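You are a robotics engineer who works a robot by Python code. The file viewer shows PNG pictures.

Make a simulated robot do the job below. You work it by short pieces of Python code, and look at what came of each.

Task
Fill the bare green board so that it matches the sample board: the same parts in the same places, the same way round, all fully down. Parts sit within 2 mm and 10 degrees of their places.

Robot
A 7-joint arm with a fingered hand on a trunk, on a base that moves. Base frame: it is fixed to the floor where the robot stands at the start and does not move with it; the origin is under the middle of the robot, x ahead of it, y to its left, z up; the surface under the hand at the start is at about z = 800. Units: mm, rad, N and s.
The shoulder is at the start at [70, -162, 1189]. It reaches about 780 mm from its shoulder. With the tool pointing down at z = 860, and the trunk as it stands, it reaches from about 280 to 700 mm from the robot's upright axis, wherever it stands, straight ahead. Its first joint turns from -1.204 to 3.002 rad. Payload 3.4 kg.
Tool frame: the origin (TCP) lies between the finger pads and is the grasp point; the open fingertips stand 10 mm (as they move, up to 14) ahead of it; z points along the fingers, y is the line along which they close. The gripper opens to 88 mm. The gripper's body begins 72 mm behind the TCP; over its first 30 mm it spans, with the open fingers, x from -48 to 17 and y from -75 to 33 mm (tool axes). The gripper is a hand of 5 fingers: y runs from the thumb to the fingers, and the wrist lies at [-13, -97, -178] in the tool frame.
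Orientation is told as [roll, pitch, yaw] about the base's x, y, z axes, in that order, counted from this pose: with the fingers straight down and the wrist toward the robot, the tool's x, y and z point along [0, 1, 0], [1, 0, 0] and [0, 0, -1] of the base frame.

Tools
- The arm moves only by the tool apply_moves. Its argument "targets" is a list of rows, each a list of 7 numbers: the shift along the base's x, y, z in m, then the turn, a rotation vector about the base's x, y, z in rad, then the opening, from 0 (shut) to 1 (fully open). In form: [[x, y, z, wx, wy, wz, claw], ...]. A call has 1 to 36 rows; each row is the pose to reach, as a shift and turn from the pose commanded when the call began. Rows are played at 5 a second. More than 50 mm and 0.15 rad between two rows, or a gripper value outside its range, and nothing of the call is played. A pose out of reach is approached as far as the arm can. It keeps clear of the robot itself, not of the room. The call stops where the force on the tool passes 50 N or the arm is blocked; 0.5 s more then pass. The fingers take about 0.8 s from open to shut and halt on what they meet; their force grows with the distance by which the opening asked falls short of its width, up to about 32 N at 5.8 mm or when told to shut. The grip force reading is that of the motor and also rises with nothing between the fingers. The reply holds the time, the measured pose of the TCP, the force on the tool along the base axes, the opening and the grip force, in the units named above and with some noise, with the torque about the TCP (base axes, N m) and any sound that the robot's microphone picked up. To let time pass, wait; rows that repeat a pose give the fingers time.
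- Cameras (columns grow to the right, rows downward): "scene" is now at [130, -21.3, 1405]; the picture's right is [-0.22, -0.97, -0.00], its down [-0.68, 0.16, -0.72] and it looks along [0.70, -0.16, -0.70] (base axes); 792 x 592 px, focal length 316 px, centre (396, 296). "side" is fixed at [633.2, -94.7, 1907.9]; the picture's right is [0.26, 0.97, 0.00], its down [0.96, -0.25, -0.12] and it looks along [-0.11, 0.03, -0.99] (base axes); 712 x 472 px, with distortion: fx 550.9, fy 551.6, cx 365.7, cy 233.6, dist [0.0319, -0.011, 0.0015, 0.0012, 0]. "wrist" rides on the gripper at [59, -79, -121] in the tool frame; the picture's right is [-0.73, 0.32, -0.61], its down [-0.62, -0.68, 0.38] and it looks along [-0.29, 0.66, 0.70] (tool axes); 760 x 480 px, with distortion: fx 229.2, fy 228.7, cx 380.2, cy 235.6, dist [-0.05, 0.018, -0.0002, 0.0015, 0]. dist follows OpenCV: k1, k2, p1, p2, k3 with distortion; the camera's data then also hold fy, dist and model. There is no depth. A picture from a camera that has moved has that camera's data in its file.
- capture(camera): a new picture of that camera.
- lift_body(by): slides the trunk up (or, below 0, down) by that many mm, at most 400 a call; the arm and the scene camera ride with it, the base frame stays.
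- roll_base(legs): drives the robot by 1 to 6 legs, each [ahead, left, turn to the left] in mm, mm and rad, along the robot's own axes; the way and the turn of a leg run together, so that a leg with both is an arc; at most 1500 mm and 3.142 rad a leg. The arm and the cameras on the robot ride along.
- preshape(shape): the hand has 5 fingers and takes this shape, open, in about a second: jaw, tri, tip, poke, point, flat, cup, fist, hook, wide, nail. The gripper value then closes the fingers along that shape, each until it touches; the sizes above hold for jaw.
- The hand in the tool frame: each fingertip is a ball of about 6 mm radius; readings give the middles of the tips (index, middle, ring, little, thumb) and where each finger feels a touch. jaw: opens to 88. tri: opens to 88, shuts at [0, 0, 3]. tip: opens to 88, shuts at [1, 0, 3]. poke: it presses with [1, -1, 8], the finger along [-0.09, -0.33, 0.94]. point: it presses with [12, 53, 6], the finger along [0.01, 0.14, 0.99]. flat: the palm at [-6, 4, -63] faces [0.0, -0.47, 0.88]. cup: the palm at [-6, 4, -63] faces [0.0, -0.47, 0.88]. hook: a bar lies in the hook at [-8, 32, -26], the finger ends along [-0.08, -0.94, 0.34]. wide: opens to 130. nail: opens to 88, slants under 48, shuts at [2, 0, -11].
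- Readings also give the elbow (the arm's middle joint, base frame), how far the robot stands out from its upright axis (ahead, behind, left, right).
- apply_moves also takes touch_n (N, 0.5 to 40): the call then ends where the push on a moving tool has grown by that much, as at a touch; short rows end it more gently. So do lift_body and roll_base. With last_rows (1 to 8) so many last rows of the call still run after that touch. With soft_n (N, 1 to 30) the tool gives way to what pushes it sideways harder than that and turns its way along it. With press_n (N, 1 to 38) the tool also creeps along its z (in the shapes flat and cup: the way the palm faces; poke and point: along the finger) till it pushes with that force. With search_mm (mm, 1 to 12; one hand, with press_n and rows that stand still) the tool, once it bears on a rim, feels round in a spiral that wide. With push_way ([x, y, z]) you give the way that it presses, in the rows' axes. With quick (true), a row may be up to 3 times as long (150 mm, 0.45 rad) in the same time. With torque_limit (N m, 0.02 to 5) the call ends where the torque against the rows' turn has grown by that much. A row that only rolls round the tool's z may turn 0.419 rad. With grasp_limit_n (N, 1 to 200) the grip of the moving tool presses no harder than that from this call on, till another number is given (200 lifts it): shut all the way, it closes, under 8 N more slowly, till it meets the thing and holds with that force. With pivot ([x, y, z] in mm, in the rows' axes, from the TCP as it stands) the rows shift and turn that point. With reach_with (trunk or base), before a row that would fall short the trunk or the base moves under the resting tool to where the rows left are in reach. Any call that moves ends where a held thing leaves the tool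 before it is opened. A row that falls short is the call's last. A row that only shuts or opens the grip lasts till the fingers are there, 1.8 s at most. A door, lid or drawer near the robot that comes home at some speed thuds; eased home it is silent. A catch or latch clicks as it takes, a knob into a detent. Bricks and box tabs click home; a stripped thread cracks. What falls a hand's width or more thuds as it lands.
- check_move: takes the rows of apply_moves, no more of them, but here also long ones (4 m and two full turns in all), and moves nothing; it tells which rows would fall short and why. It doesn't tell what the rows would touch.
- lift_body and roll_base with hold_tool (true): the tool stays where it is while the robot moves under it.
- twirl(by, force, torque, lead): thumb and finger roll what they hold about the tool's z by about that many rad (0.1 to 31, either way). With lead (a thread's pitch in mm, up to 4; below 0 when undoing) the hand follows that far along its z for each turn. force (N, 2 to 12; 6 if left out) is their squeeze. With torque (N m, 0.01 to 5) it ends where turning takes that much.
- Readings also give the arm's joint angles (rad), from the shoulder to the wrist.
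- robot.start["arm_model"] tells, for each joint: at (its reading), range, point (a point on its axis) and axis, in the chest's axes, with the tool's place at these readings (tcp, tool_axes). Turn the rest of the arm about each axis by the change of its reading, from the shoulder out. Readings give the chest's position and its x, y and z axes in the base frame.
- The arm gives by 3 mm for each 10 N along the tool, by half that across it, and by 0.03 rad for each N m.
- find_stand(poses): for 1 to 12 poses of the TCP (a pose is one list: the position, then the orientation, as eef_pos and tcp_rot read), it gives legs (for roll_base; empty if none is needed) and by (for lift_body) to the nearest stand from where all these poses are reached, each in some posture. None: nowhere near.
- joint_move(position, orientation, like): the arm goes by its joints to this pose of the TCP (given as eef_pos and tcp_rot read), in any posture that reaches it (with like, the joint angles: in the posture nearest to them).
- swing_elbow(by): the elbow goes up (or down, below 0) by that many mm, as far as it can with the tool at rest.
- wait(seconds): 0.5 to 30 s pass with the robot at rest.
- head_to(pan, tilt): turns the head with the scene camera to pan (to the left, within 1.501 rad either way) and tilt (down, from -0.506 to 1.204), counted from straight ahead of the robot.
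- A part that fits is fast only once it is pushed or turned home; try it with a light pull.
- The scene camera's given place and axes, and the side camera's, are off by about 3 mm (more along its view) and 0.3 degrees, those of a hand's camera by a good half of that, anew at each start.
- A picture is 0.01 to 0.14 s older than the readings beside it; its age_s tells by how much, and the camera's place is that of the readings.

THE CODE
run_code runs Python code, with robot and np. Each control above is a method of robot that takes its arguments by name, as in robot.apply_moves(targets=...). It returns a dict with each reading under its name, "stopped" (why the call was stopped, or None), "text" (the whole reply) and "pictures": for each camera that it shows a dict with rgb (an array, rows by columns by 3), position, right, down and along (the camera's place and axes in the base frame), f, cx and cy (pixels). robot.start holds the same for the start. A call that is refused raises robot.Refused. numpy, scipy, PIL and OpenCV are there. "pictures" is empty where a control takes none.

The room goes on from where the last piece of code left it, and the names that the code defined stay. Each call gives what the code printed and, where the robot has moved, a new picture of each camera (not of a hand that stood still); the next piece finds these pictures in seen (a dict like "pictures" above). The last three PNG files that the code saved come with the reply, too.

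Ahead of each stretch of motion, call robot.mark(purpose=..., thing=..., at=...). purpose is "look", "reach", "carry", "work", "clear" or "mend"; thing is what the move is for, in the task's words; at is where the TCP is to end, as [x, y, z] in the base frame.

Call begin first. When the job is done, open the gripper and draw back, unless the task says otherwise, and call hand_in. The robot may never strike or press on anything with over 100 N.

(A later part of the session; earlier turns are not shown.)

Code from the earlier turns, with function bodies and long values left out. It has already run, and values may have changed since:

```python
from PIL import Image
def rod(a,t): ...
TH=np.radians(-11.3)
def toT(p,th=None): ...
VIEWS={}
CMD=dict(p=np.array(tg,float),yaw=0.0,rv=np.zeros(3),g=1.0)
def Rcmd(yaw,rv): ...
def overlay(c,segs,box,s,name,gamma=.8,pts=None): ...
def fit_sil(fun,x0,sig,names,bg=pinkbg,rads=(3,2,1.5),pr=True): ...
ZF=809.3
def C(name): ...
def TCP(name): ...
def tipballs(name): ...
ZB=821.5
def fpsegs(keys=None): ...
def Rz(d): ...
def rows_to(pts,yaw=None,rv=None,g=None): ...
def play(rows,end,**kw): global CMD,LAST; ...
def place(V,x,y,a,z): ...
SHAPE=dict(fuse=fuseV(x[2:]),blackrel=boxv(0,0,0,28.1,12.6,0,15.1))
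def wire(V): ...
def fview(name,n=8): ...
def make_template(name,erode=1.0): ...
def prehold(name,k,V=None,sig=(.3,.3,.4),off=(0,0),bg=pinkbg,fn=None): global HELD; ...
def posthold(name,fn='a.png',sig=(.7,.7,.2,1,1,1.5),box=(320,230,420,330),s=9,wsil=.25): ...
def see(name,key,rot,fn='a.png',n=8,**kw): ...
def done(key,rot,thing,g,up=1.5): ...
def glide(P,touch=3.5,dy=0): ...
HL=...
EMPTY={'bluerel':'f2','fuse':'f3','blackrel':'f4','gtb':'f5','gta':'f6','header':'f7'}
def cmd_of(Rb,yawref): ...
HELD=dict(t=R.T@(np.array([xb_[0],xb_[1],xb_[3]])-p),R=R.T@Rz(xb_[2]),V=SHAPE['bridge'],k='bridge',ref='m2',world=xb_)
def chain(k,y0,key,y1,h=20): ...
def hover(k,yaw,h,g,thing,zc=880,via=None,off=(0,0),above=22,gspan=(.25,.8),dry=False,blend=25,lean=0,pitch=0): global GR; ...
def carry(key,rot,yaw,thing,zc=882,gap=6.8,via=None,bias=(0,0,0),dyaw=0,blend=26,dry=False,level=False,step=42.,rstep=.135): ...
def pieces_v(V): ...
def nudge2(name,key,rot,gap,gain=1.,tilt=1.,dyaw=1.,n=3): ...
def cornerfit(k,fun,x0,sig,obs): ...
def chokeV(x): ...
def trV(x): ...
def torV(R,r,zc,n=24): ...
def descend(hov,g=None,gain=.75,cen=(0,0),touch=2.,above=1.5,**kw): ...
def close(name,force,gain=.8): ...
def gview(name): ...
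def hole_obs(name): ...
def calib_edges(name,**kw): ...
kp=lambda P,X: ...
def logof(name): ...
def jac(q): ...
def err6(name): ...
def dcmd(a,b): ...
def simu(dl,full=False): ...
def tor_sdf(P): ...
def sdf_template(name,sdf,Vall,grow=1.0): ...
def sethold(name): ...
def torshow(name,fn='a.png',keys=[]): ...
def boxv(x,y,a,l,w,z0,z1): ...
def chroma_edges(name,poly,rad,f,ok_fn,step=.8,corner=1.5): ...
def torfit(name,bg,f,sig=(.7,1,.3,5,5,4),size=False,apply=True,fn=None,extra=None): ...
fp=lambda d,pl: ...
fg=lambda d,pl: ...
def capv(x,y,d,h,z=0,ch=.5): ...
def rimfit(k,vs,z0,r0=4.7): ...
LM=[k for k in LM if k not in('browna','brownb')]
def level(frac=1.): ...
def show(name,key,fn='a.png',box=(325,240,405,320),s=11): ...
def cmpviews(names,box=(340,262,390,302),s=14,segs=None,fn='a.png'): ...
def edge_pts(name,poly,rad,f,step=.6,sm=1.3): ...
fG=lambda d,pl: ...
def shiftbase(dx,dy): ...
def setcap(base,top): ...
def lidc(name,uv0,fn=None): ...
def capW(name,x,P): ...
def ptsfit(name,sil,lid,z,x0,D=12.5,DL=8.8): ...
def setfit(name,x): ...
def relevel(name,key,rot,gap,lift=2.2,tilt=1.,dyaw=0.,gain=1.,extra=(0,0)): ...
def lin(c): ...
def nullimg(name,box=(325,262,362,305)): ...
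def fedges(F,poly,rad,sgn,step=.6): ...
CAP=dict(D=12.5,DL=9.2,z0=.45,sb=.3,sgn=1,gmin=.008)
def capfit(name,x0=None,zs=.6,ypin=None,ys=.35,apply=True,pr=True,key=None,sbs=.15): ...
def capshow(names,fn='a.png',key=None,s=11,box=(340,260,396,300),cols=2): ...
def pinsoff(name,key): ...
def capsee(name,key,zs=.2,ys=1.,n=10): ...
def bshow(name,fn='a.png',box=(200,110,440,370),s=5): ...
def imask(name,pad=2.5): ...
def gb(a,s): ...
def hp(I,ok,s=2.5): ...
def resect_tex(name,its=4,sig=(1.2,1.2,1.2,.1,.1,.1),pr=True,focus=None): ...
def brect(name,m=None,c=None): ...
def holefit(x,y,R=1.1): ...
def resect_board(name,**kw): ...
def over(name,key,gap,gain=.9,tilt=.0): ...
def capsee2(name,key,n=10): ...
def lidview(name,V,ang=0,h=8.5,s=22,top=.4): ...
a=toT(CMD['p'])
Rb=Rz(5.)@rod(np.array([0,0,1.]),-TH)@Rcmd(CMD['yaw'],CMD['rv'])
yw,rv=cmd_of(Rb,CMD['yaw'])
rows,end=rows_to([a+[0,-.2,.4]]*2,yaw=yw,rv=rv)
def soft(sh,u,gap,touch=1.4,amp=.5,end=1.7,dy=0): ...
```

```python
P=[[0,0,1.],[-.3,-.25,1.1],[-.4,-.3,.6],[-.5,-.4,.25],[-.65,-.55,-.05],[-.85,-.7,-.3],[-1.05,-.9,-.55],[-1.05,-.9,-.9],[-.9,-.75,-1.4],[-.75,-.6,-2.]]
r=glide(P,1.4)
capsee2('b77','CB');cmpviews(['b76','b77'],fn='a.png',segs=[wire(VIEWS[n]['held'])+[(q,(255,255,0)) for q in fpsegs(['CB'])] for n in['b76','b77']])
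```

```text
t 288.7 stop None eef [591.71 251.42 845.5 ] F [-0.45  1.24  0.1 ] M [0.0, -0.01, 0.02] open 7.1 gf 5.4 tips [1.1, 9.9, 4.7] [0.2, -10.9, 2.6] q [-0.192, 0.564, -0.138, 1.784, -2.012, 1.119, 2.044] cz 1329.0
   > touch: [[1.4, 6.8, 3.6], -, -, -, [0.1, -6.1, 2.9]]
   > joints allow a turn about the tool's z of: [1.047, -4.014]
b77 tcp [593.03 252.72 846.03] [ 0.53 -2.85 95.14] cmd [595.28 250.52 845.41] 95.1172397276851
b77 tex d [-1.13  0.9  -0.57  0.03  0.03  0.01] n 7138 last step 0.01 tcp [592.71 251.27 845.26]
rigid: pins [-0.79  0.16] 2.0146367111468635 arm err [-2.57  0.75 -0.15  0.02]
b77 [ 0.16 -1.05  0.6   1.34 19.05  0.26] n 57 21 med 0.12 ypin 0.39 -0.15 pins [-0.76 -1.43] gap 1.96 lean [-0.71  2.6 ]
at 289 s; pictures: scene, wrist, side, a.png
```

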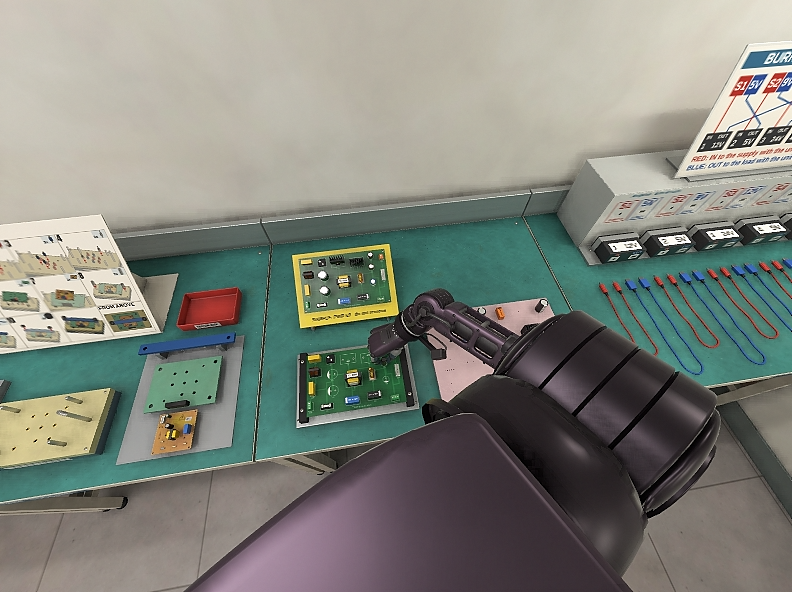

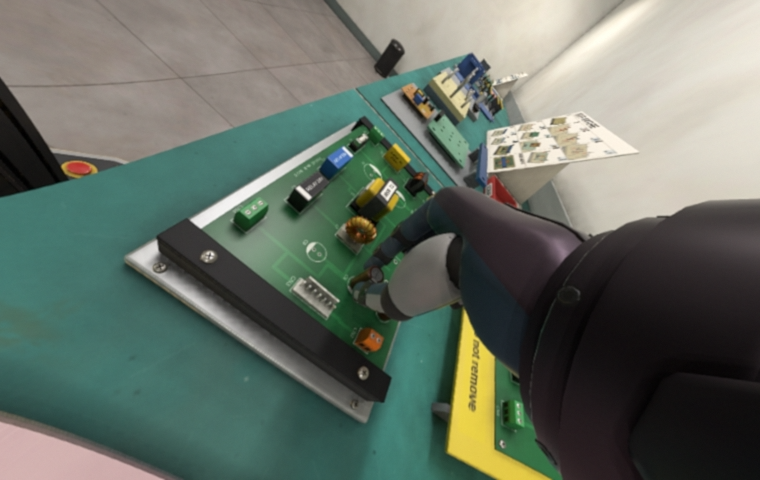

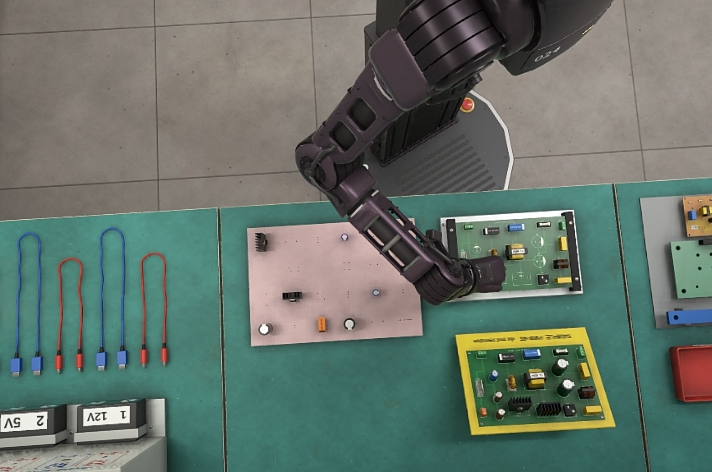

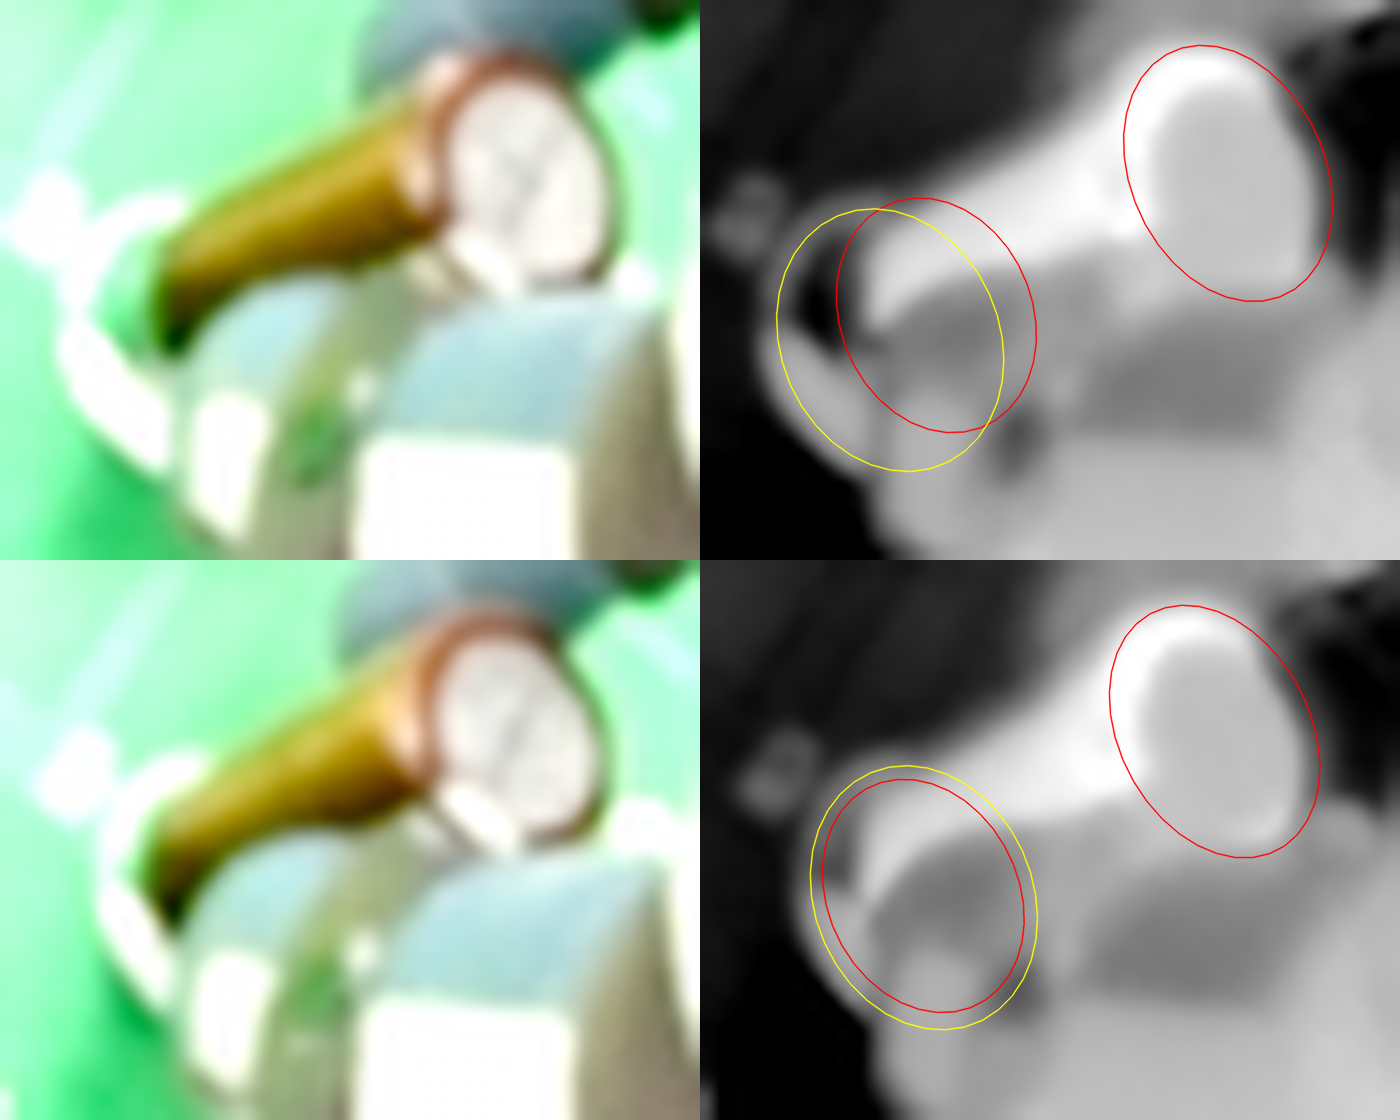

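```python
r=glide([[.1,.15,-.8],[.2,.3,-1.6],[.2,.3,-2.2],[.2,.3,-2.8]],2.)
capsee2('b78','CB');cmpviews(['b77','b78'],fn='a.png',segs=[wire(VIEWS[n]['held'])+[(q,(255,255,0)) for q in fpsegs(['CB'])] for n in['b77','b78']])
```

```text
t 289.7 stop None eef [592.39 251.55 844.3 ] F [0.84 0.37 0.7 ] M [0.01, 0.01, 0.02] open 7.1 gf 5.7 tips [1.1, 9.9, 4.7] [0.2, -10.9, 2.6] q [-0.19, 0.56, -0.14, 1.777, -2.012, 1.117, 2.04] cz 1329.0
   > touch: [[1.8, 6.8, 4.5], -, -, -, [-0.2, -5.9, 3.7]]
   > joints allow a turn about the tool's z of: [1.047, -4.014]
b78 tcp [594.15 251.04 844.53] [ 0.46 -2.8  95.18] cmd [595.48 250.82 842.61] 95.1172397276851
b78 tex d [-0.92 -0.73  0.84  0.02  0.01 -0.08] n 7384 last step 0.01 tcp [593.18 251.69 843.66]
rigid: pins [-0.31  0.58] 0.41655897692567123 arm err [-2.3   0.88  1.06  0.  ]
b78 [ 0.29 -0.59  0.5   1.38 19.03  0.26] n 59 18 med 0.14 ypin 0.59 -0.15 pins [-0.5  -0.51] gap 0.4 lean [-0.11  1.71]
at 290 s; pictures: scene, wrist, side, a.png
```

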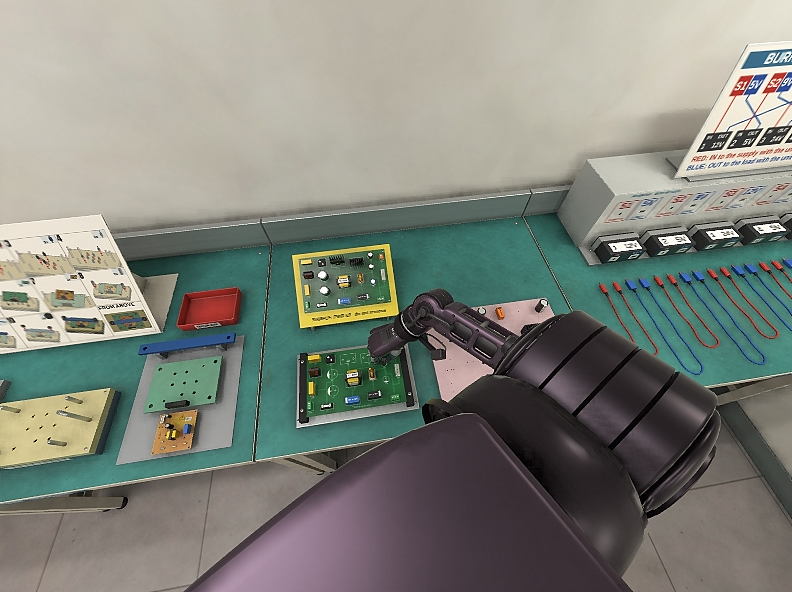

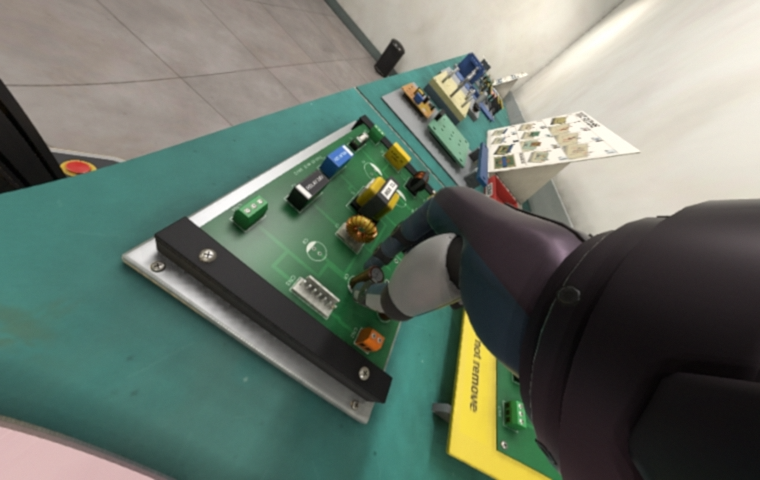

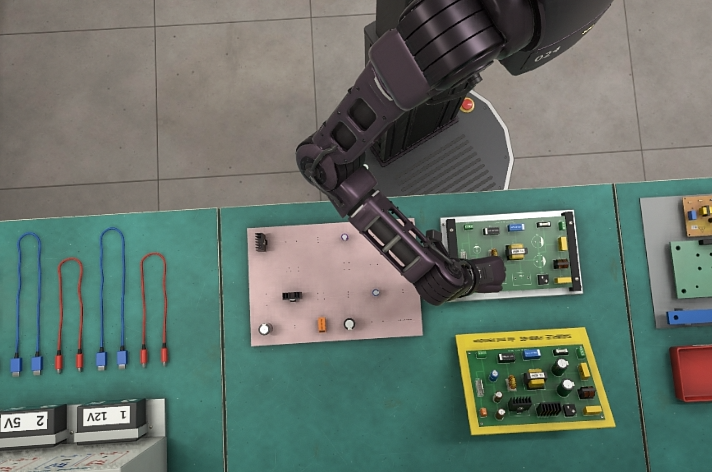

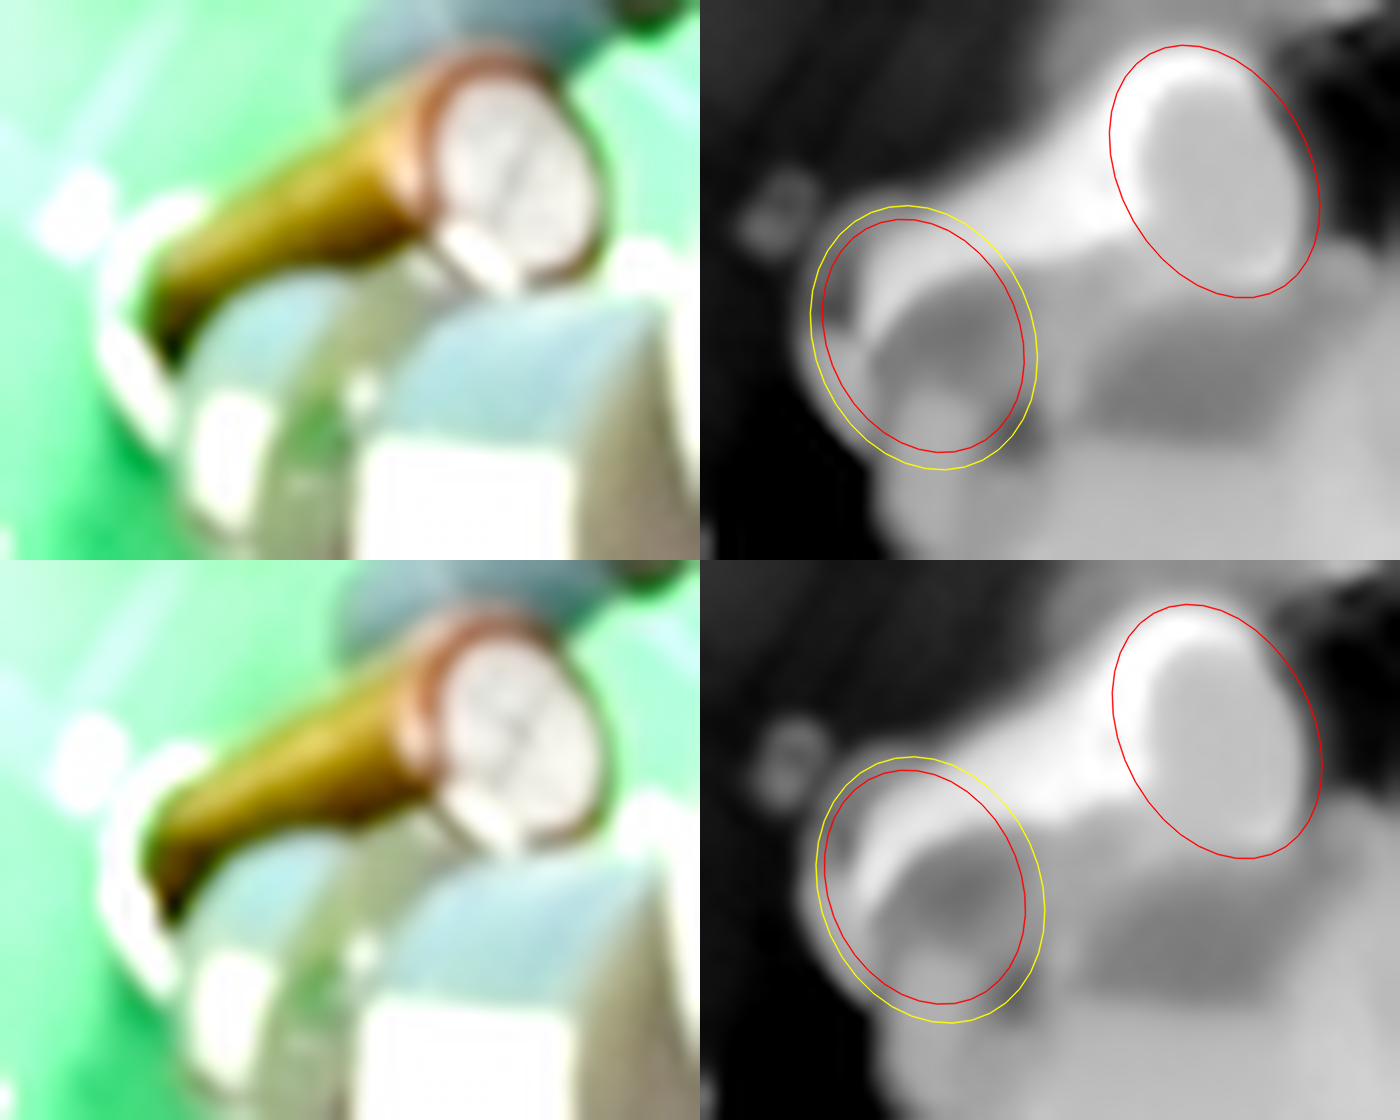

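```python
done('CB',90,'brown capacitor',.19,up=1.);EMPTY['brownb']='f16';HL['brownb']=[(2.5,0),(-2.5,0)];LM=[k for k in LM if k!='bluecap']
t=chain('bluecap',45,'CC',135,20);print(t)
if t=='OK':
    r=hover('bluecap',45,20.5,.24,'blue capacitor',zc=884,gspan=(.3,.85),above=24)
    if r:fview('f16');prehold('f16','bluecap',sig=(.03,.03,.01),fn='a.png')
```

```text
t 290.4 stop None eef [592.2  251.51 844.2 ] F [-0.08  0.39  0.6 ] M [-0.05, 0.0, 0.0] open 14.5 gf 0.0 tips [0.9, 13.7, 4.4] [0.2, -14.1, 3.4] q [-0.19, 0.56, -0.14, 1.778, -2.012, 1.117, 2.04] cz 1329.0
   > joints allow a turn about the tool's z of: [1.047, -4.014]
OK
10 every row is in reach
t 293.0 stop None eef [623.52  47.8  856.3 ] F [ 0.35 -0.24  0.1 ] M [0.0, 0.0, -0.01] open 20.0 gf 0.1 tips [0.3, 16.5, 4.1] [-0.4, -17.5, 3.1] q [-0.63, 0.506, 0.476, 1.813, -2.033, 0.89, 2.389] cz 1326.8
   > joints allow a turn about the tool's z of: [0.873, -4.712]
f16 tcp [624.73  47.18 855.26] [ 0.13  0.22 45.14] cmd [627.75  47.66 855.03] 45.18792474200015
f16 d [ 1.16 -0.53 -0.05 -0.1   0.12 -0.15] tcp [625.33  47.7  856.04] edges 135 board 49 holes 24 0.15 sil 1 sd z 0.08
    f16:74/0.11
off grid [-0.    0.02  0.  ]
at 293 s; pictures: scene, wrist, side, a.png
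```

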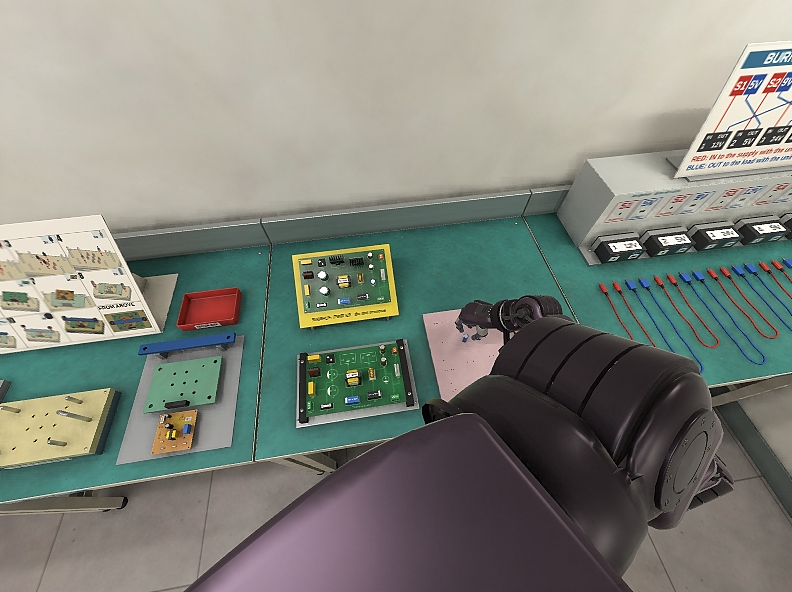

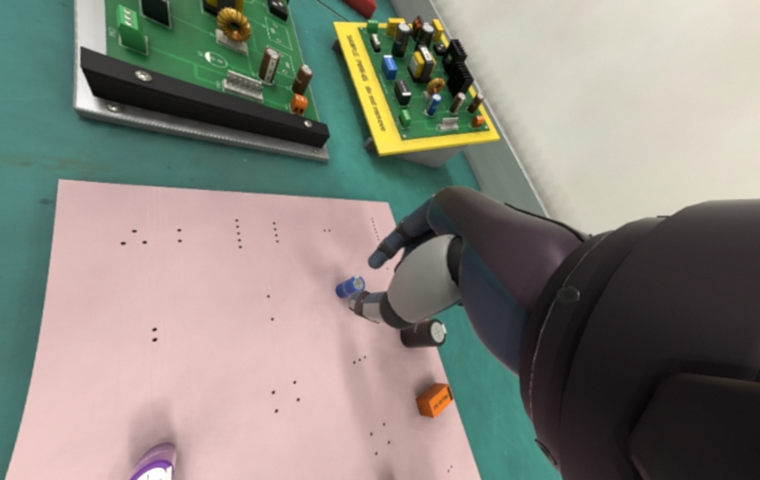

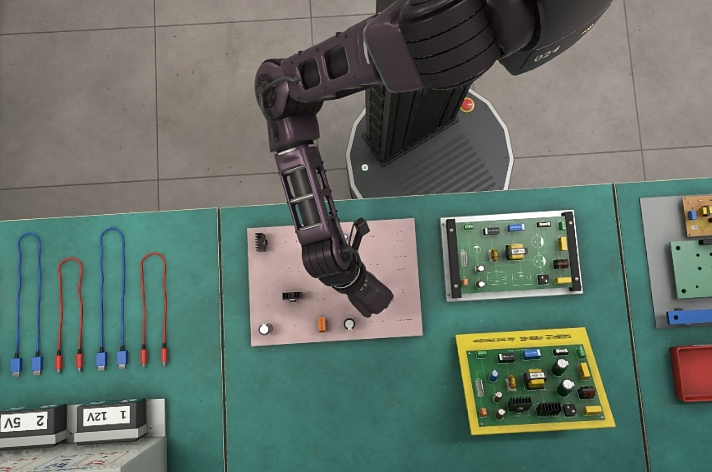

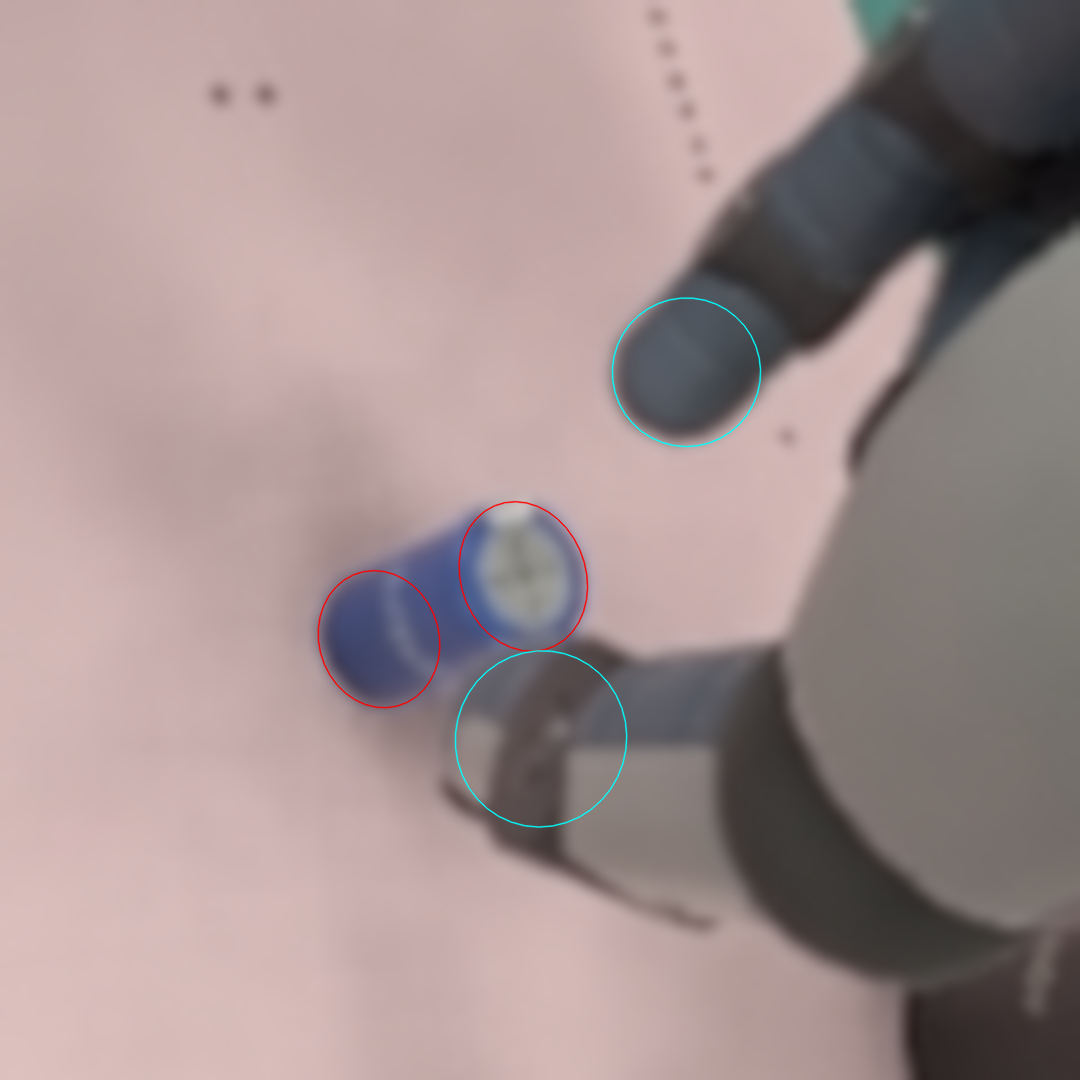

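```python
r=descend('f16',gain=.9)
if r:
    gview('g16');x=HELD['world'];print(GR['T'],TCP('g16')[0])
    print(fit_sil(lambda x:place(SHAPE['browna'],x[0],x[1],0,ZF),x[:2],(.5,.5),['g16'],rads=(2,1.5))-x[:2])
    overlay(C('g16'),wire(place(SHAPE['browna'],*x,ZF))+tipballs('g16'),(325,240,405,320),11,'a.png',.7)
overlay(C('f16'),[],(190,0,510,170),4.5,'b.png',.7)
```

```text
hover err [-2.42  0.03  1.01 -0.04] aim [629.92  47.65 832.12  45.19]
t 294.7 stop None eef [625.05  47.8  832.7 ] F [ 0.27 -0.86  0.5 ] M [-0.02, 0.0, 0.0] open 20.0 gf 0.1 tips [0.3, 16.5, 4.1] [-0.4, -17.5, 3.1] q [-0.588, 0.489, 0.435, 1.719, -2.025, 0.848, 2.316] cz 1326.8
   > joints allow a turn about the tool's z of: [0.873, -4.712]
g16 tcp [626.1   48.28 830.93] [ 0.27  0.22 45.24] cmd [629.92  47.65 832.12] 45.18792474200015
g16 d [-0.1  -0.2  -0.35 -0.03 -0.06 -0.05] tcp [625.93  48.45 831.3 ] edges 115 board 42 holes 27 0.17 sil 1 sd z 0.06
[627.74  47.68 831.03  45.19] [625.93  48.45 831.3 ]
    g16:72/0.17
[ 0.1  -0.02]
at 295 s; pictures: scene, wrist, side, a.png, b.png
```

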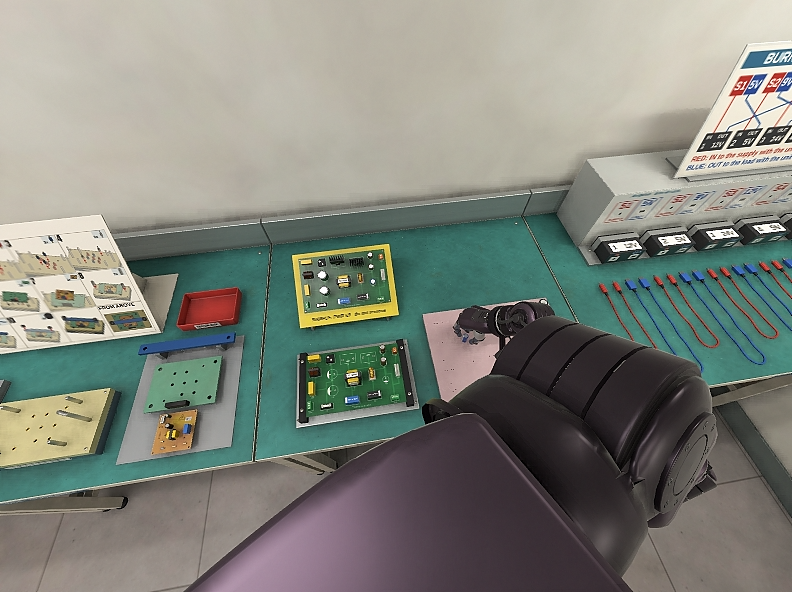

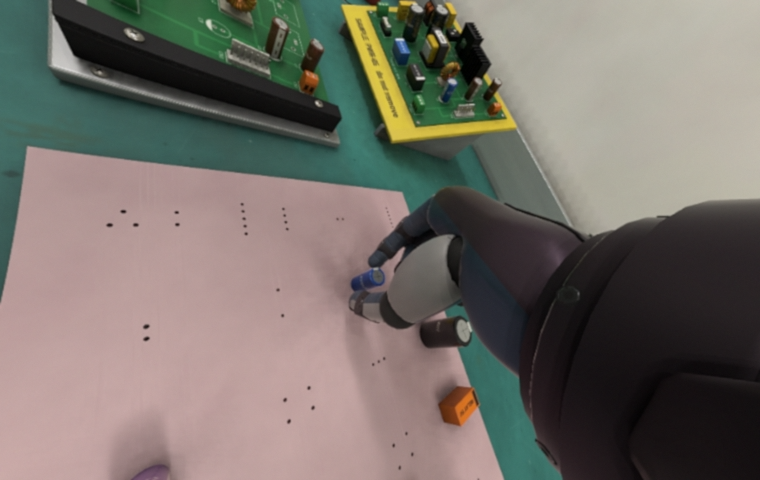

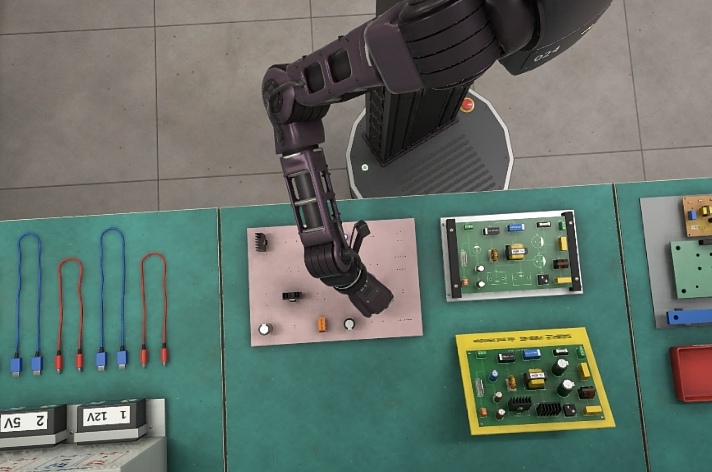

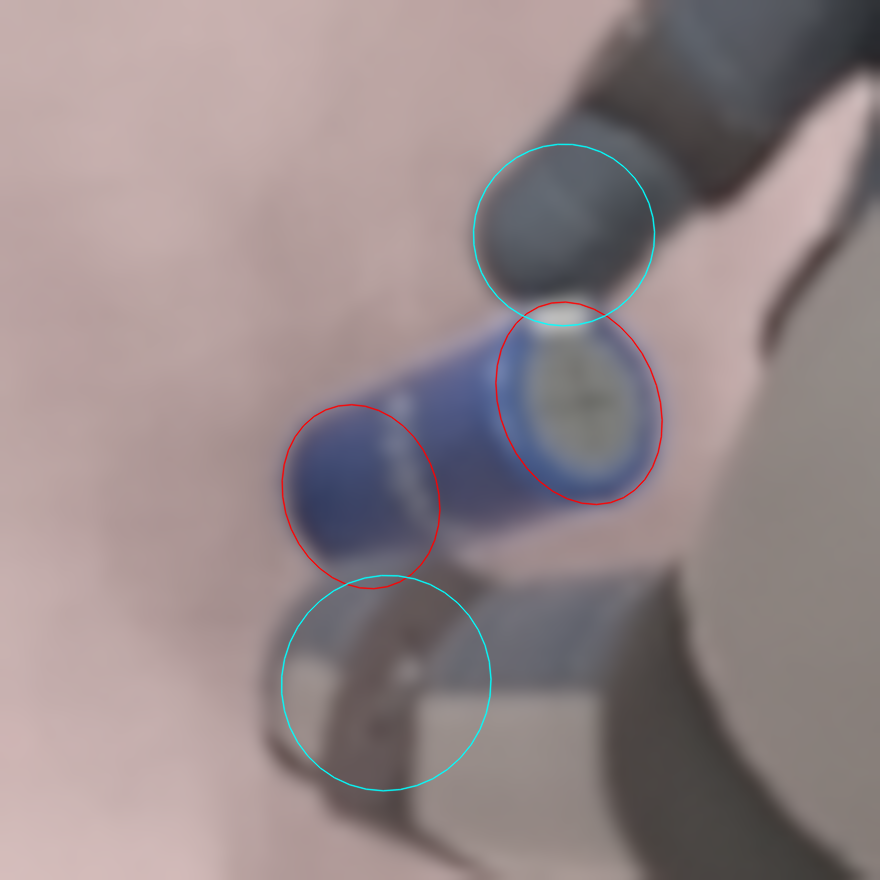

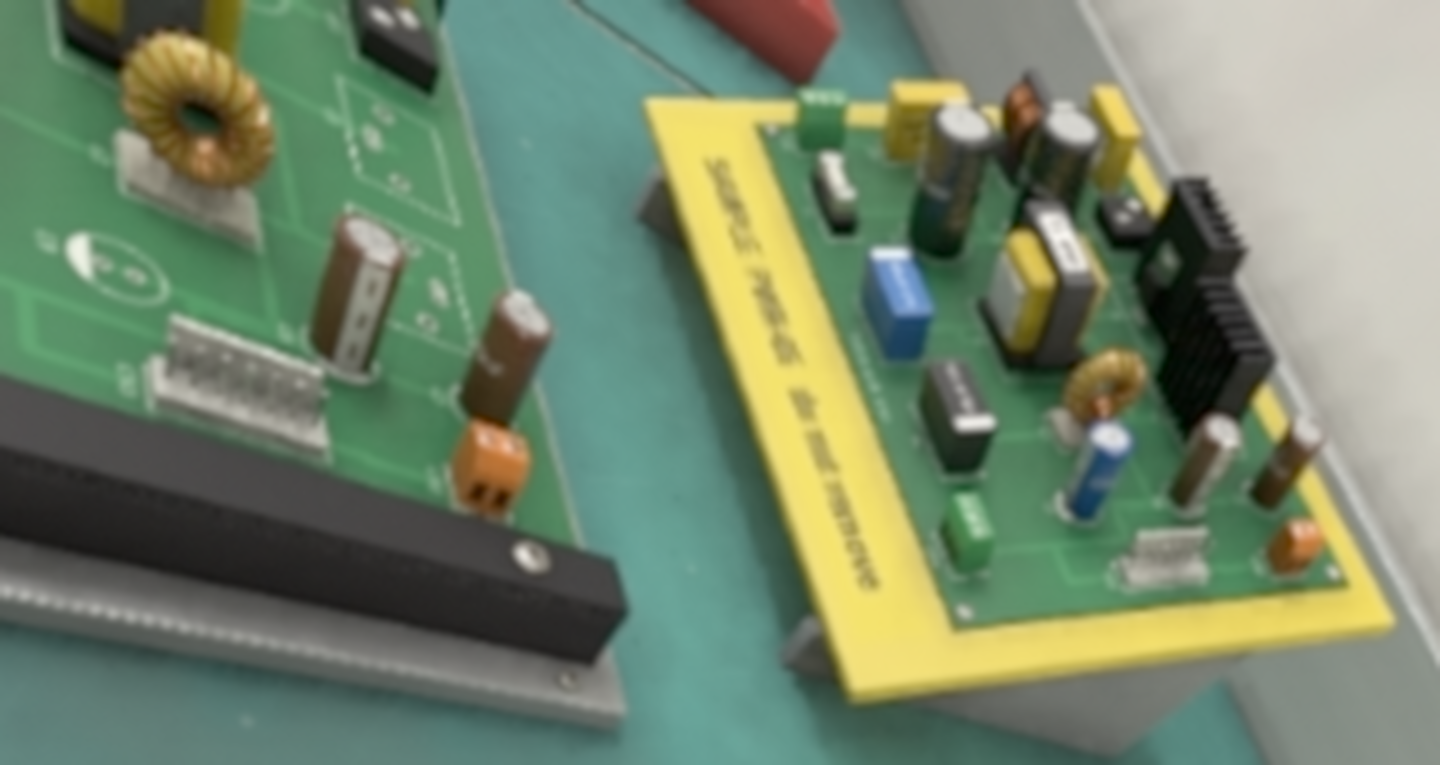

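```python
sethold('g16');make_template('g16');GR['T'][0]+=.25
r=close('g16',6.2,gain=.9)
fview('h16');posthold('h16',box=(325,240,405,320),s=11)
```

```text
last bit [ 1.86 -0.7  -0.24]
t 296.2 stop None eef [628.01  48.8  830.8 ] F [-1.18  0.27  0.3 ] M [0.02, -0.01, -0.01] open 8.1 gf 5.4 tips [1.0, 9.5, 3.6] [0.5, -10.7, 1.3] q [-0.579, 0.492, 0.433, 1.71, -2.021, 0.85, 2.314] cz 1326.8
   > touch: [[1.1, 6.1, 2.8], -, -, -, [1.0, -7.5, 1.9]]
   > joints allow a turn about the tool's z of: [0.873, -4.712]
h16 tcp [628.74  48.16 830.81] [ 0.31  0.2  45.1 ] cmd [631.78  46.95 831.88] 45.18792474200015
h16 d [-0.59  0.48 -0.23 -0.06 -0.07  0.07] tcp [628.32  47.92 830.59] edges 106 board 42 holes 26 0.15 sil 1 sd z 0.07
h16 track [ 0.27  0.32  0.    0.11 -0.09 -0.69] sd [0.1  0.15 0.19 0.48 0.36 0.85] res 0.029 base shift [0.25 0.28 0.  ]
in tool [ 0.7   0.35 20.06]
at 296 s; pictures: scene, wrist, side, a.png
```

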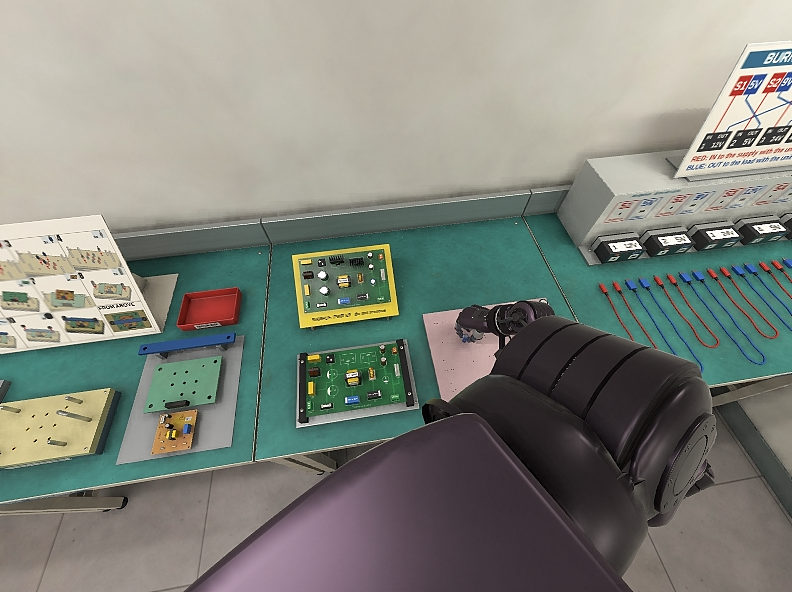

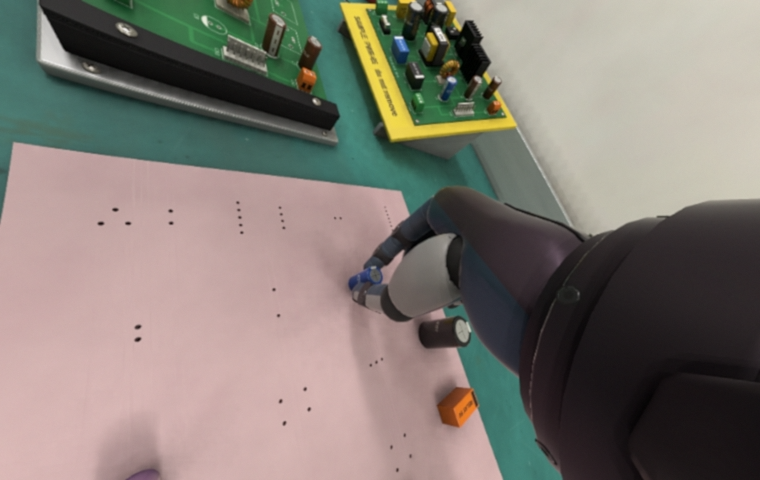

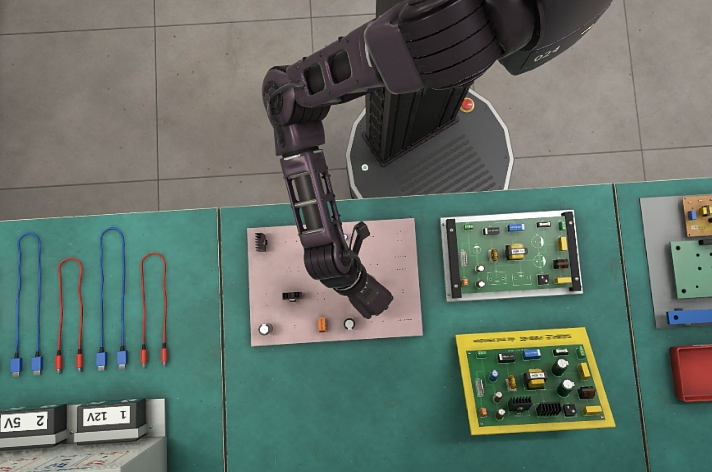

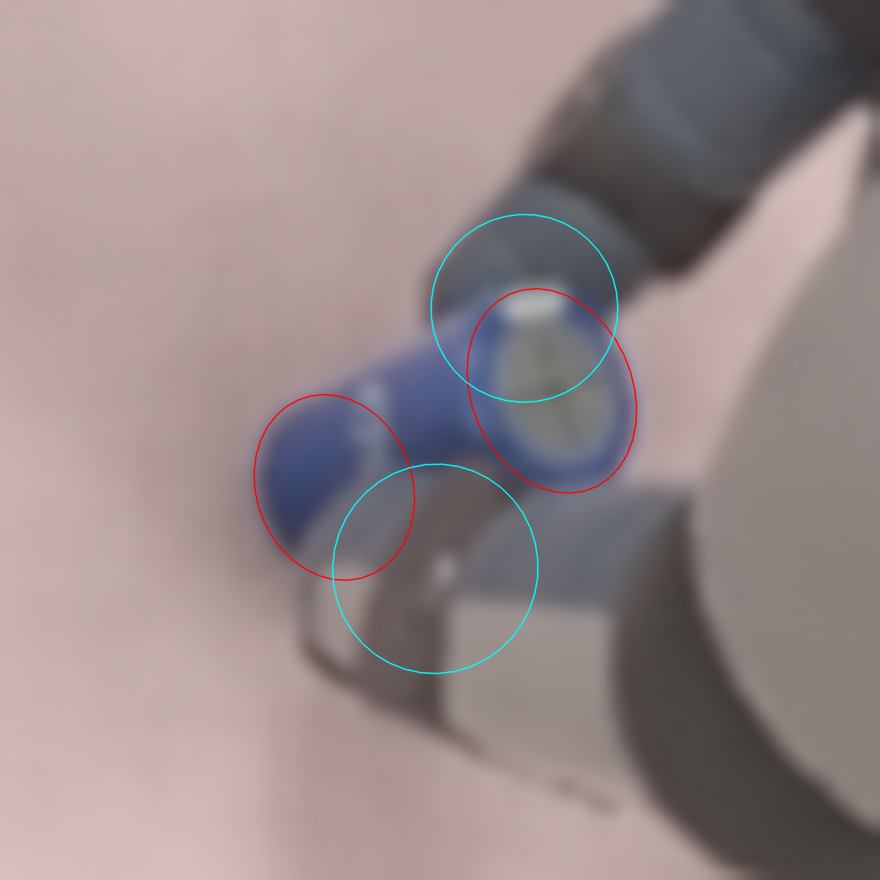

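```python
r=carry('CC',90,135,'blue capacitor',gap=7,zc=882,bias=(2,-.8,0))
if r:
    CAP['sgn']=-1;CAP['gmin']=.015
    see('b79','CC',90,fn=None,wsil=.2,sig=(.7,1,.15,2,2,3));show('b79','CC','b.png');print(HELD['t'],pinsoff('b79','CC'))
    capfit('b79',zs=.15,ys=1.5,key='CC',apply=False);capshow(['b79'],key='CC',s=16,cols=1)
```

```text
18 every row is in reach lean [-0.25  0.22 -0.  ]
t 300.3 stop None eef [555.11 251.34 850.4 ] F [ 0.69 -1.39 -0.7 ] M [-0.01, -0.01, 0.01] open 7.0 gf 6.2 tips [0.4, 9.1, 4.4] [0.9, -11.4, 2.2] q [0.148, 0.819, -0.7, 1.745, -1.754, 1.192, 1.714] cz 1328.3
   > touch: [[0.7, 6.5, 4.1], -, -, -, [0.8, -6.6, 3.2]]
   > joints allow a turn about the tool's z of: [1.571, -2.967]
b79 tcp [555.54 251.68 850.4 ] [  0.85   0.1  134.12] cmd [557.98 251.84 851.29] 134.43551018431197
b79 tex d [ 0.7   0.29  1.06 -0.03 -0.03  0.01] n 6051 last step 0.0 tcp [555.7  252.98 850.03]
b79 track [ 0.05  0.26 -0.    2.94  0.52 -2.2 ] sd [0.11 0.19 0.15 0.95 0.57 1.52] res 0.073 base shift [ 0.19 -0.57 -0.01]
b79 base off [-0.14 -0.33  5.76] turn needed (deg) [ 2.83  1.33 -1.92]
arm err [-2.28  1.14 -1.26 -0.3 ]
[ 0.89 -0.22 20.05] (array([-0.05, -0.5 ]), np.float64(5.762862871593256))
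b79 [ 1.46  0.1   1.11  1.23 20.03  0.19] n 53 32 med 0.15 ypin 0.82 -0.8 pins [-0.73 -0.7 ] gap 5.79 lean [-0.68  3.05]
at 300 s; pictures: scene, wrist, side, b.png, a.png
```

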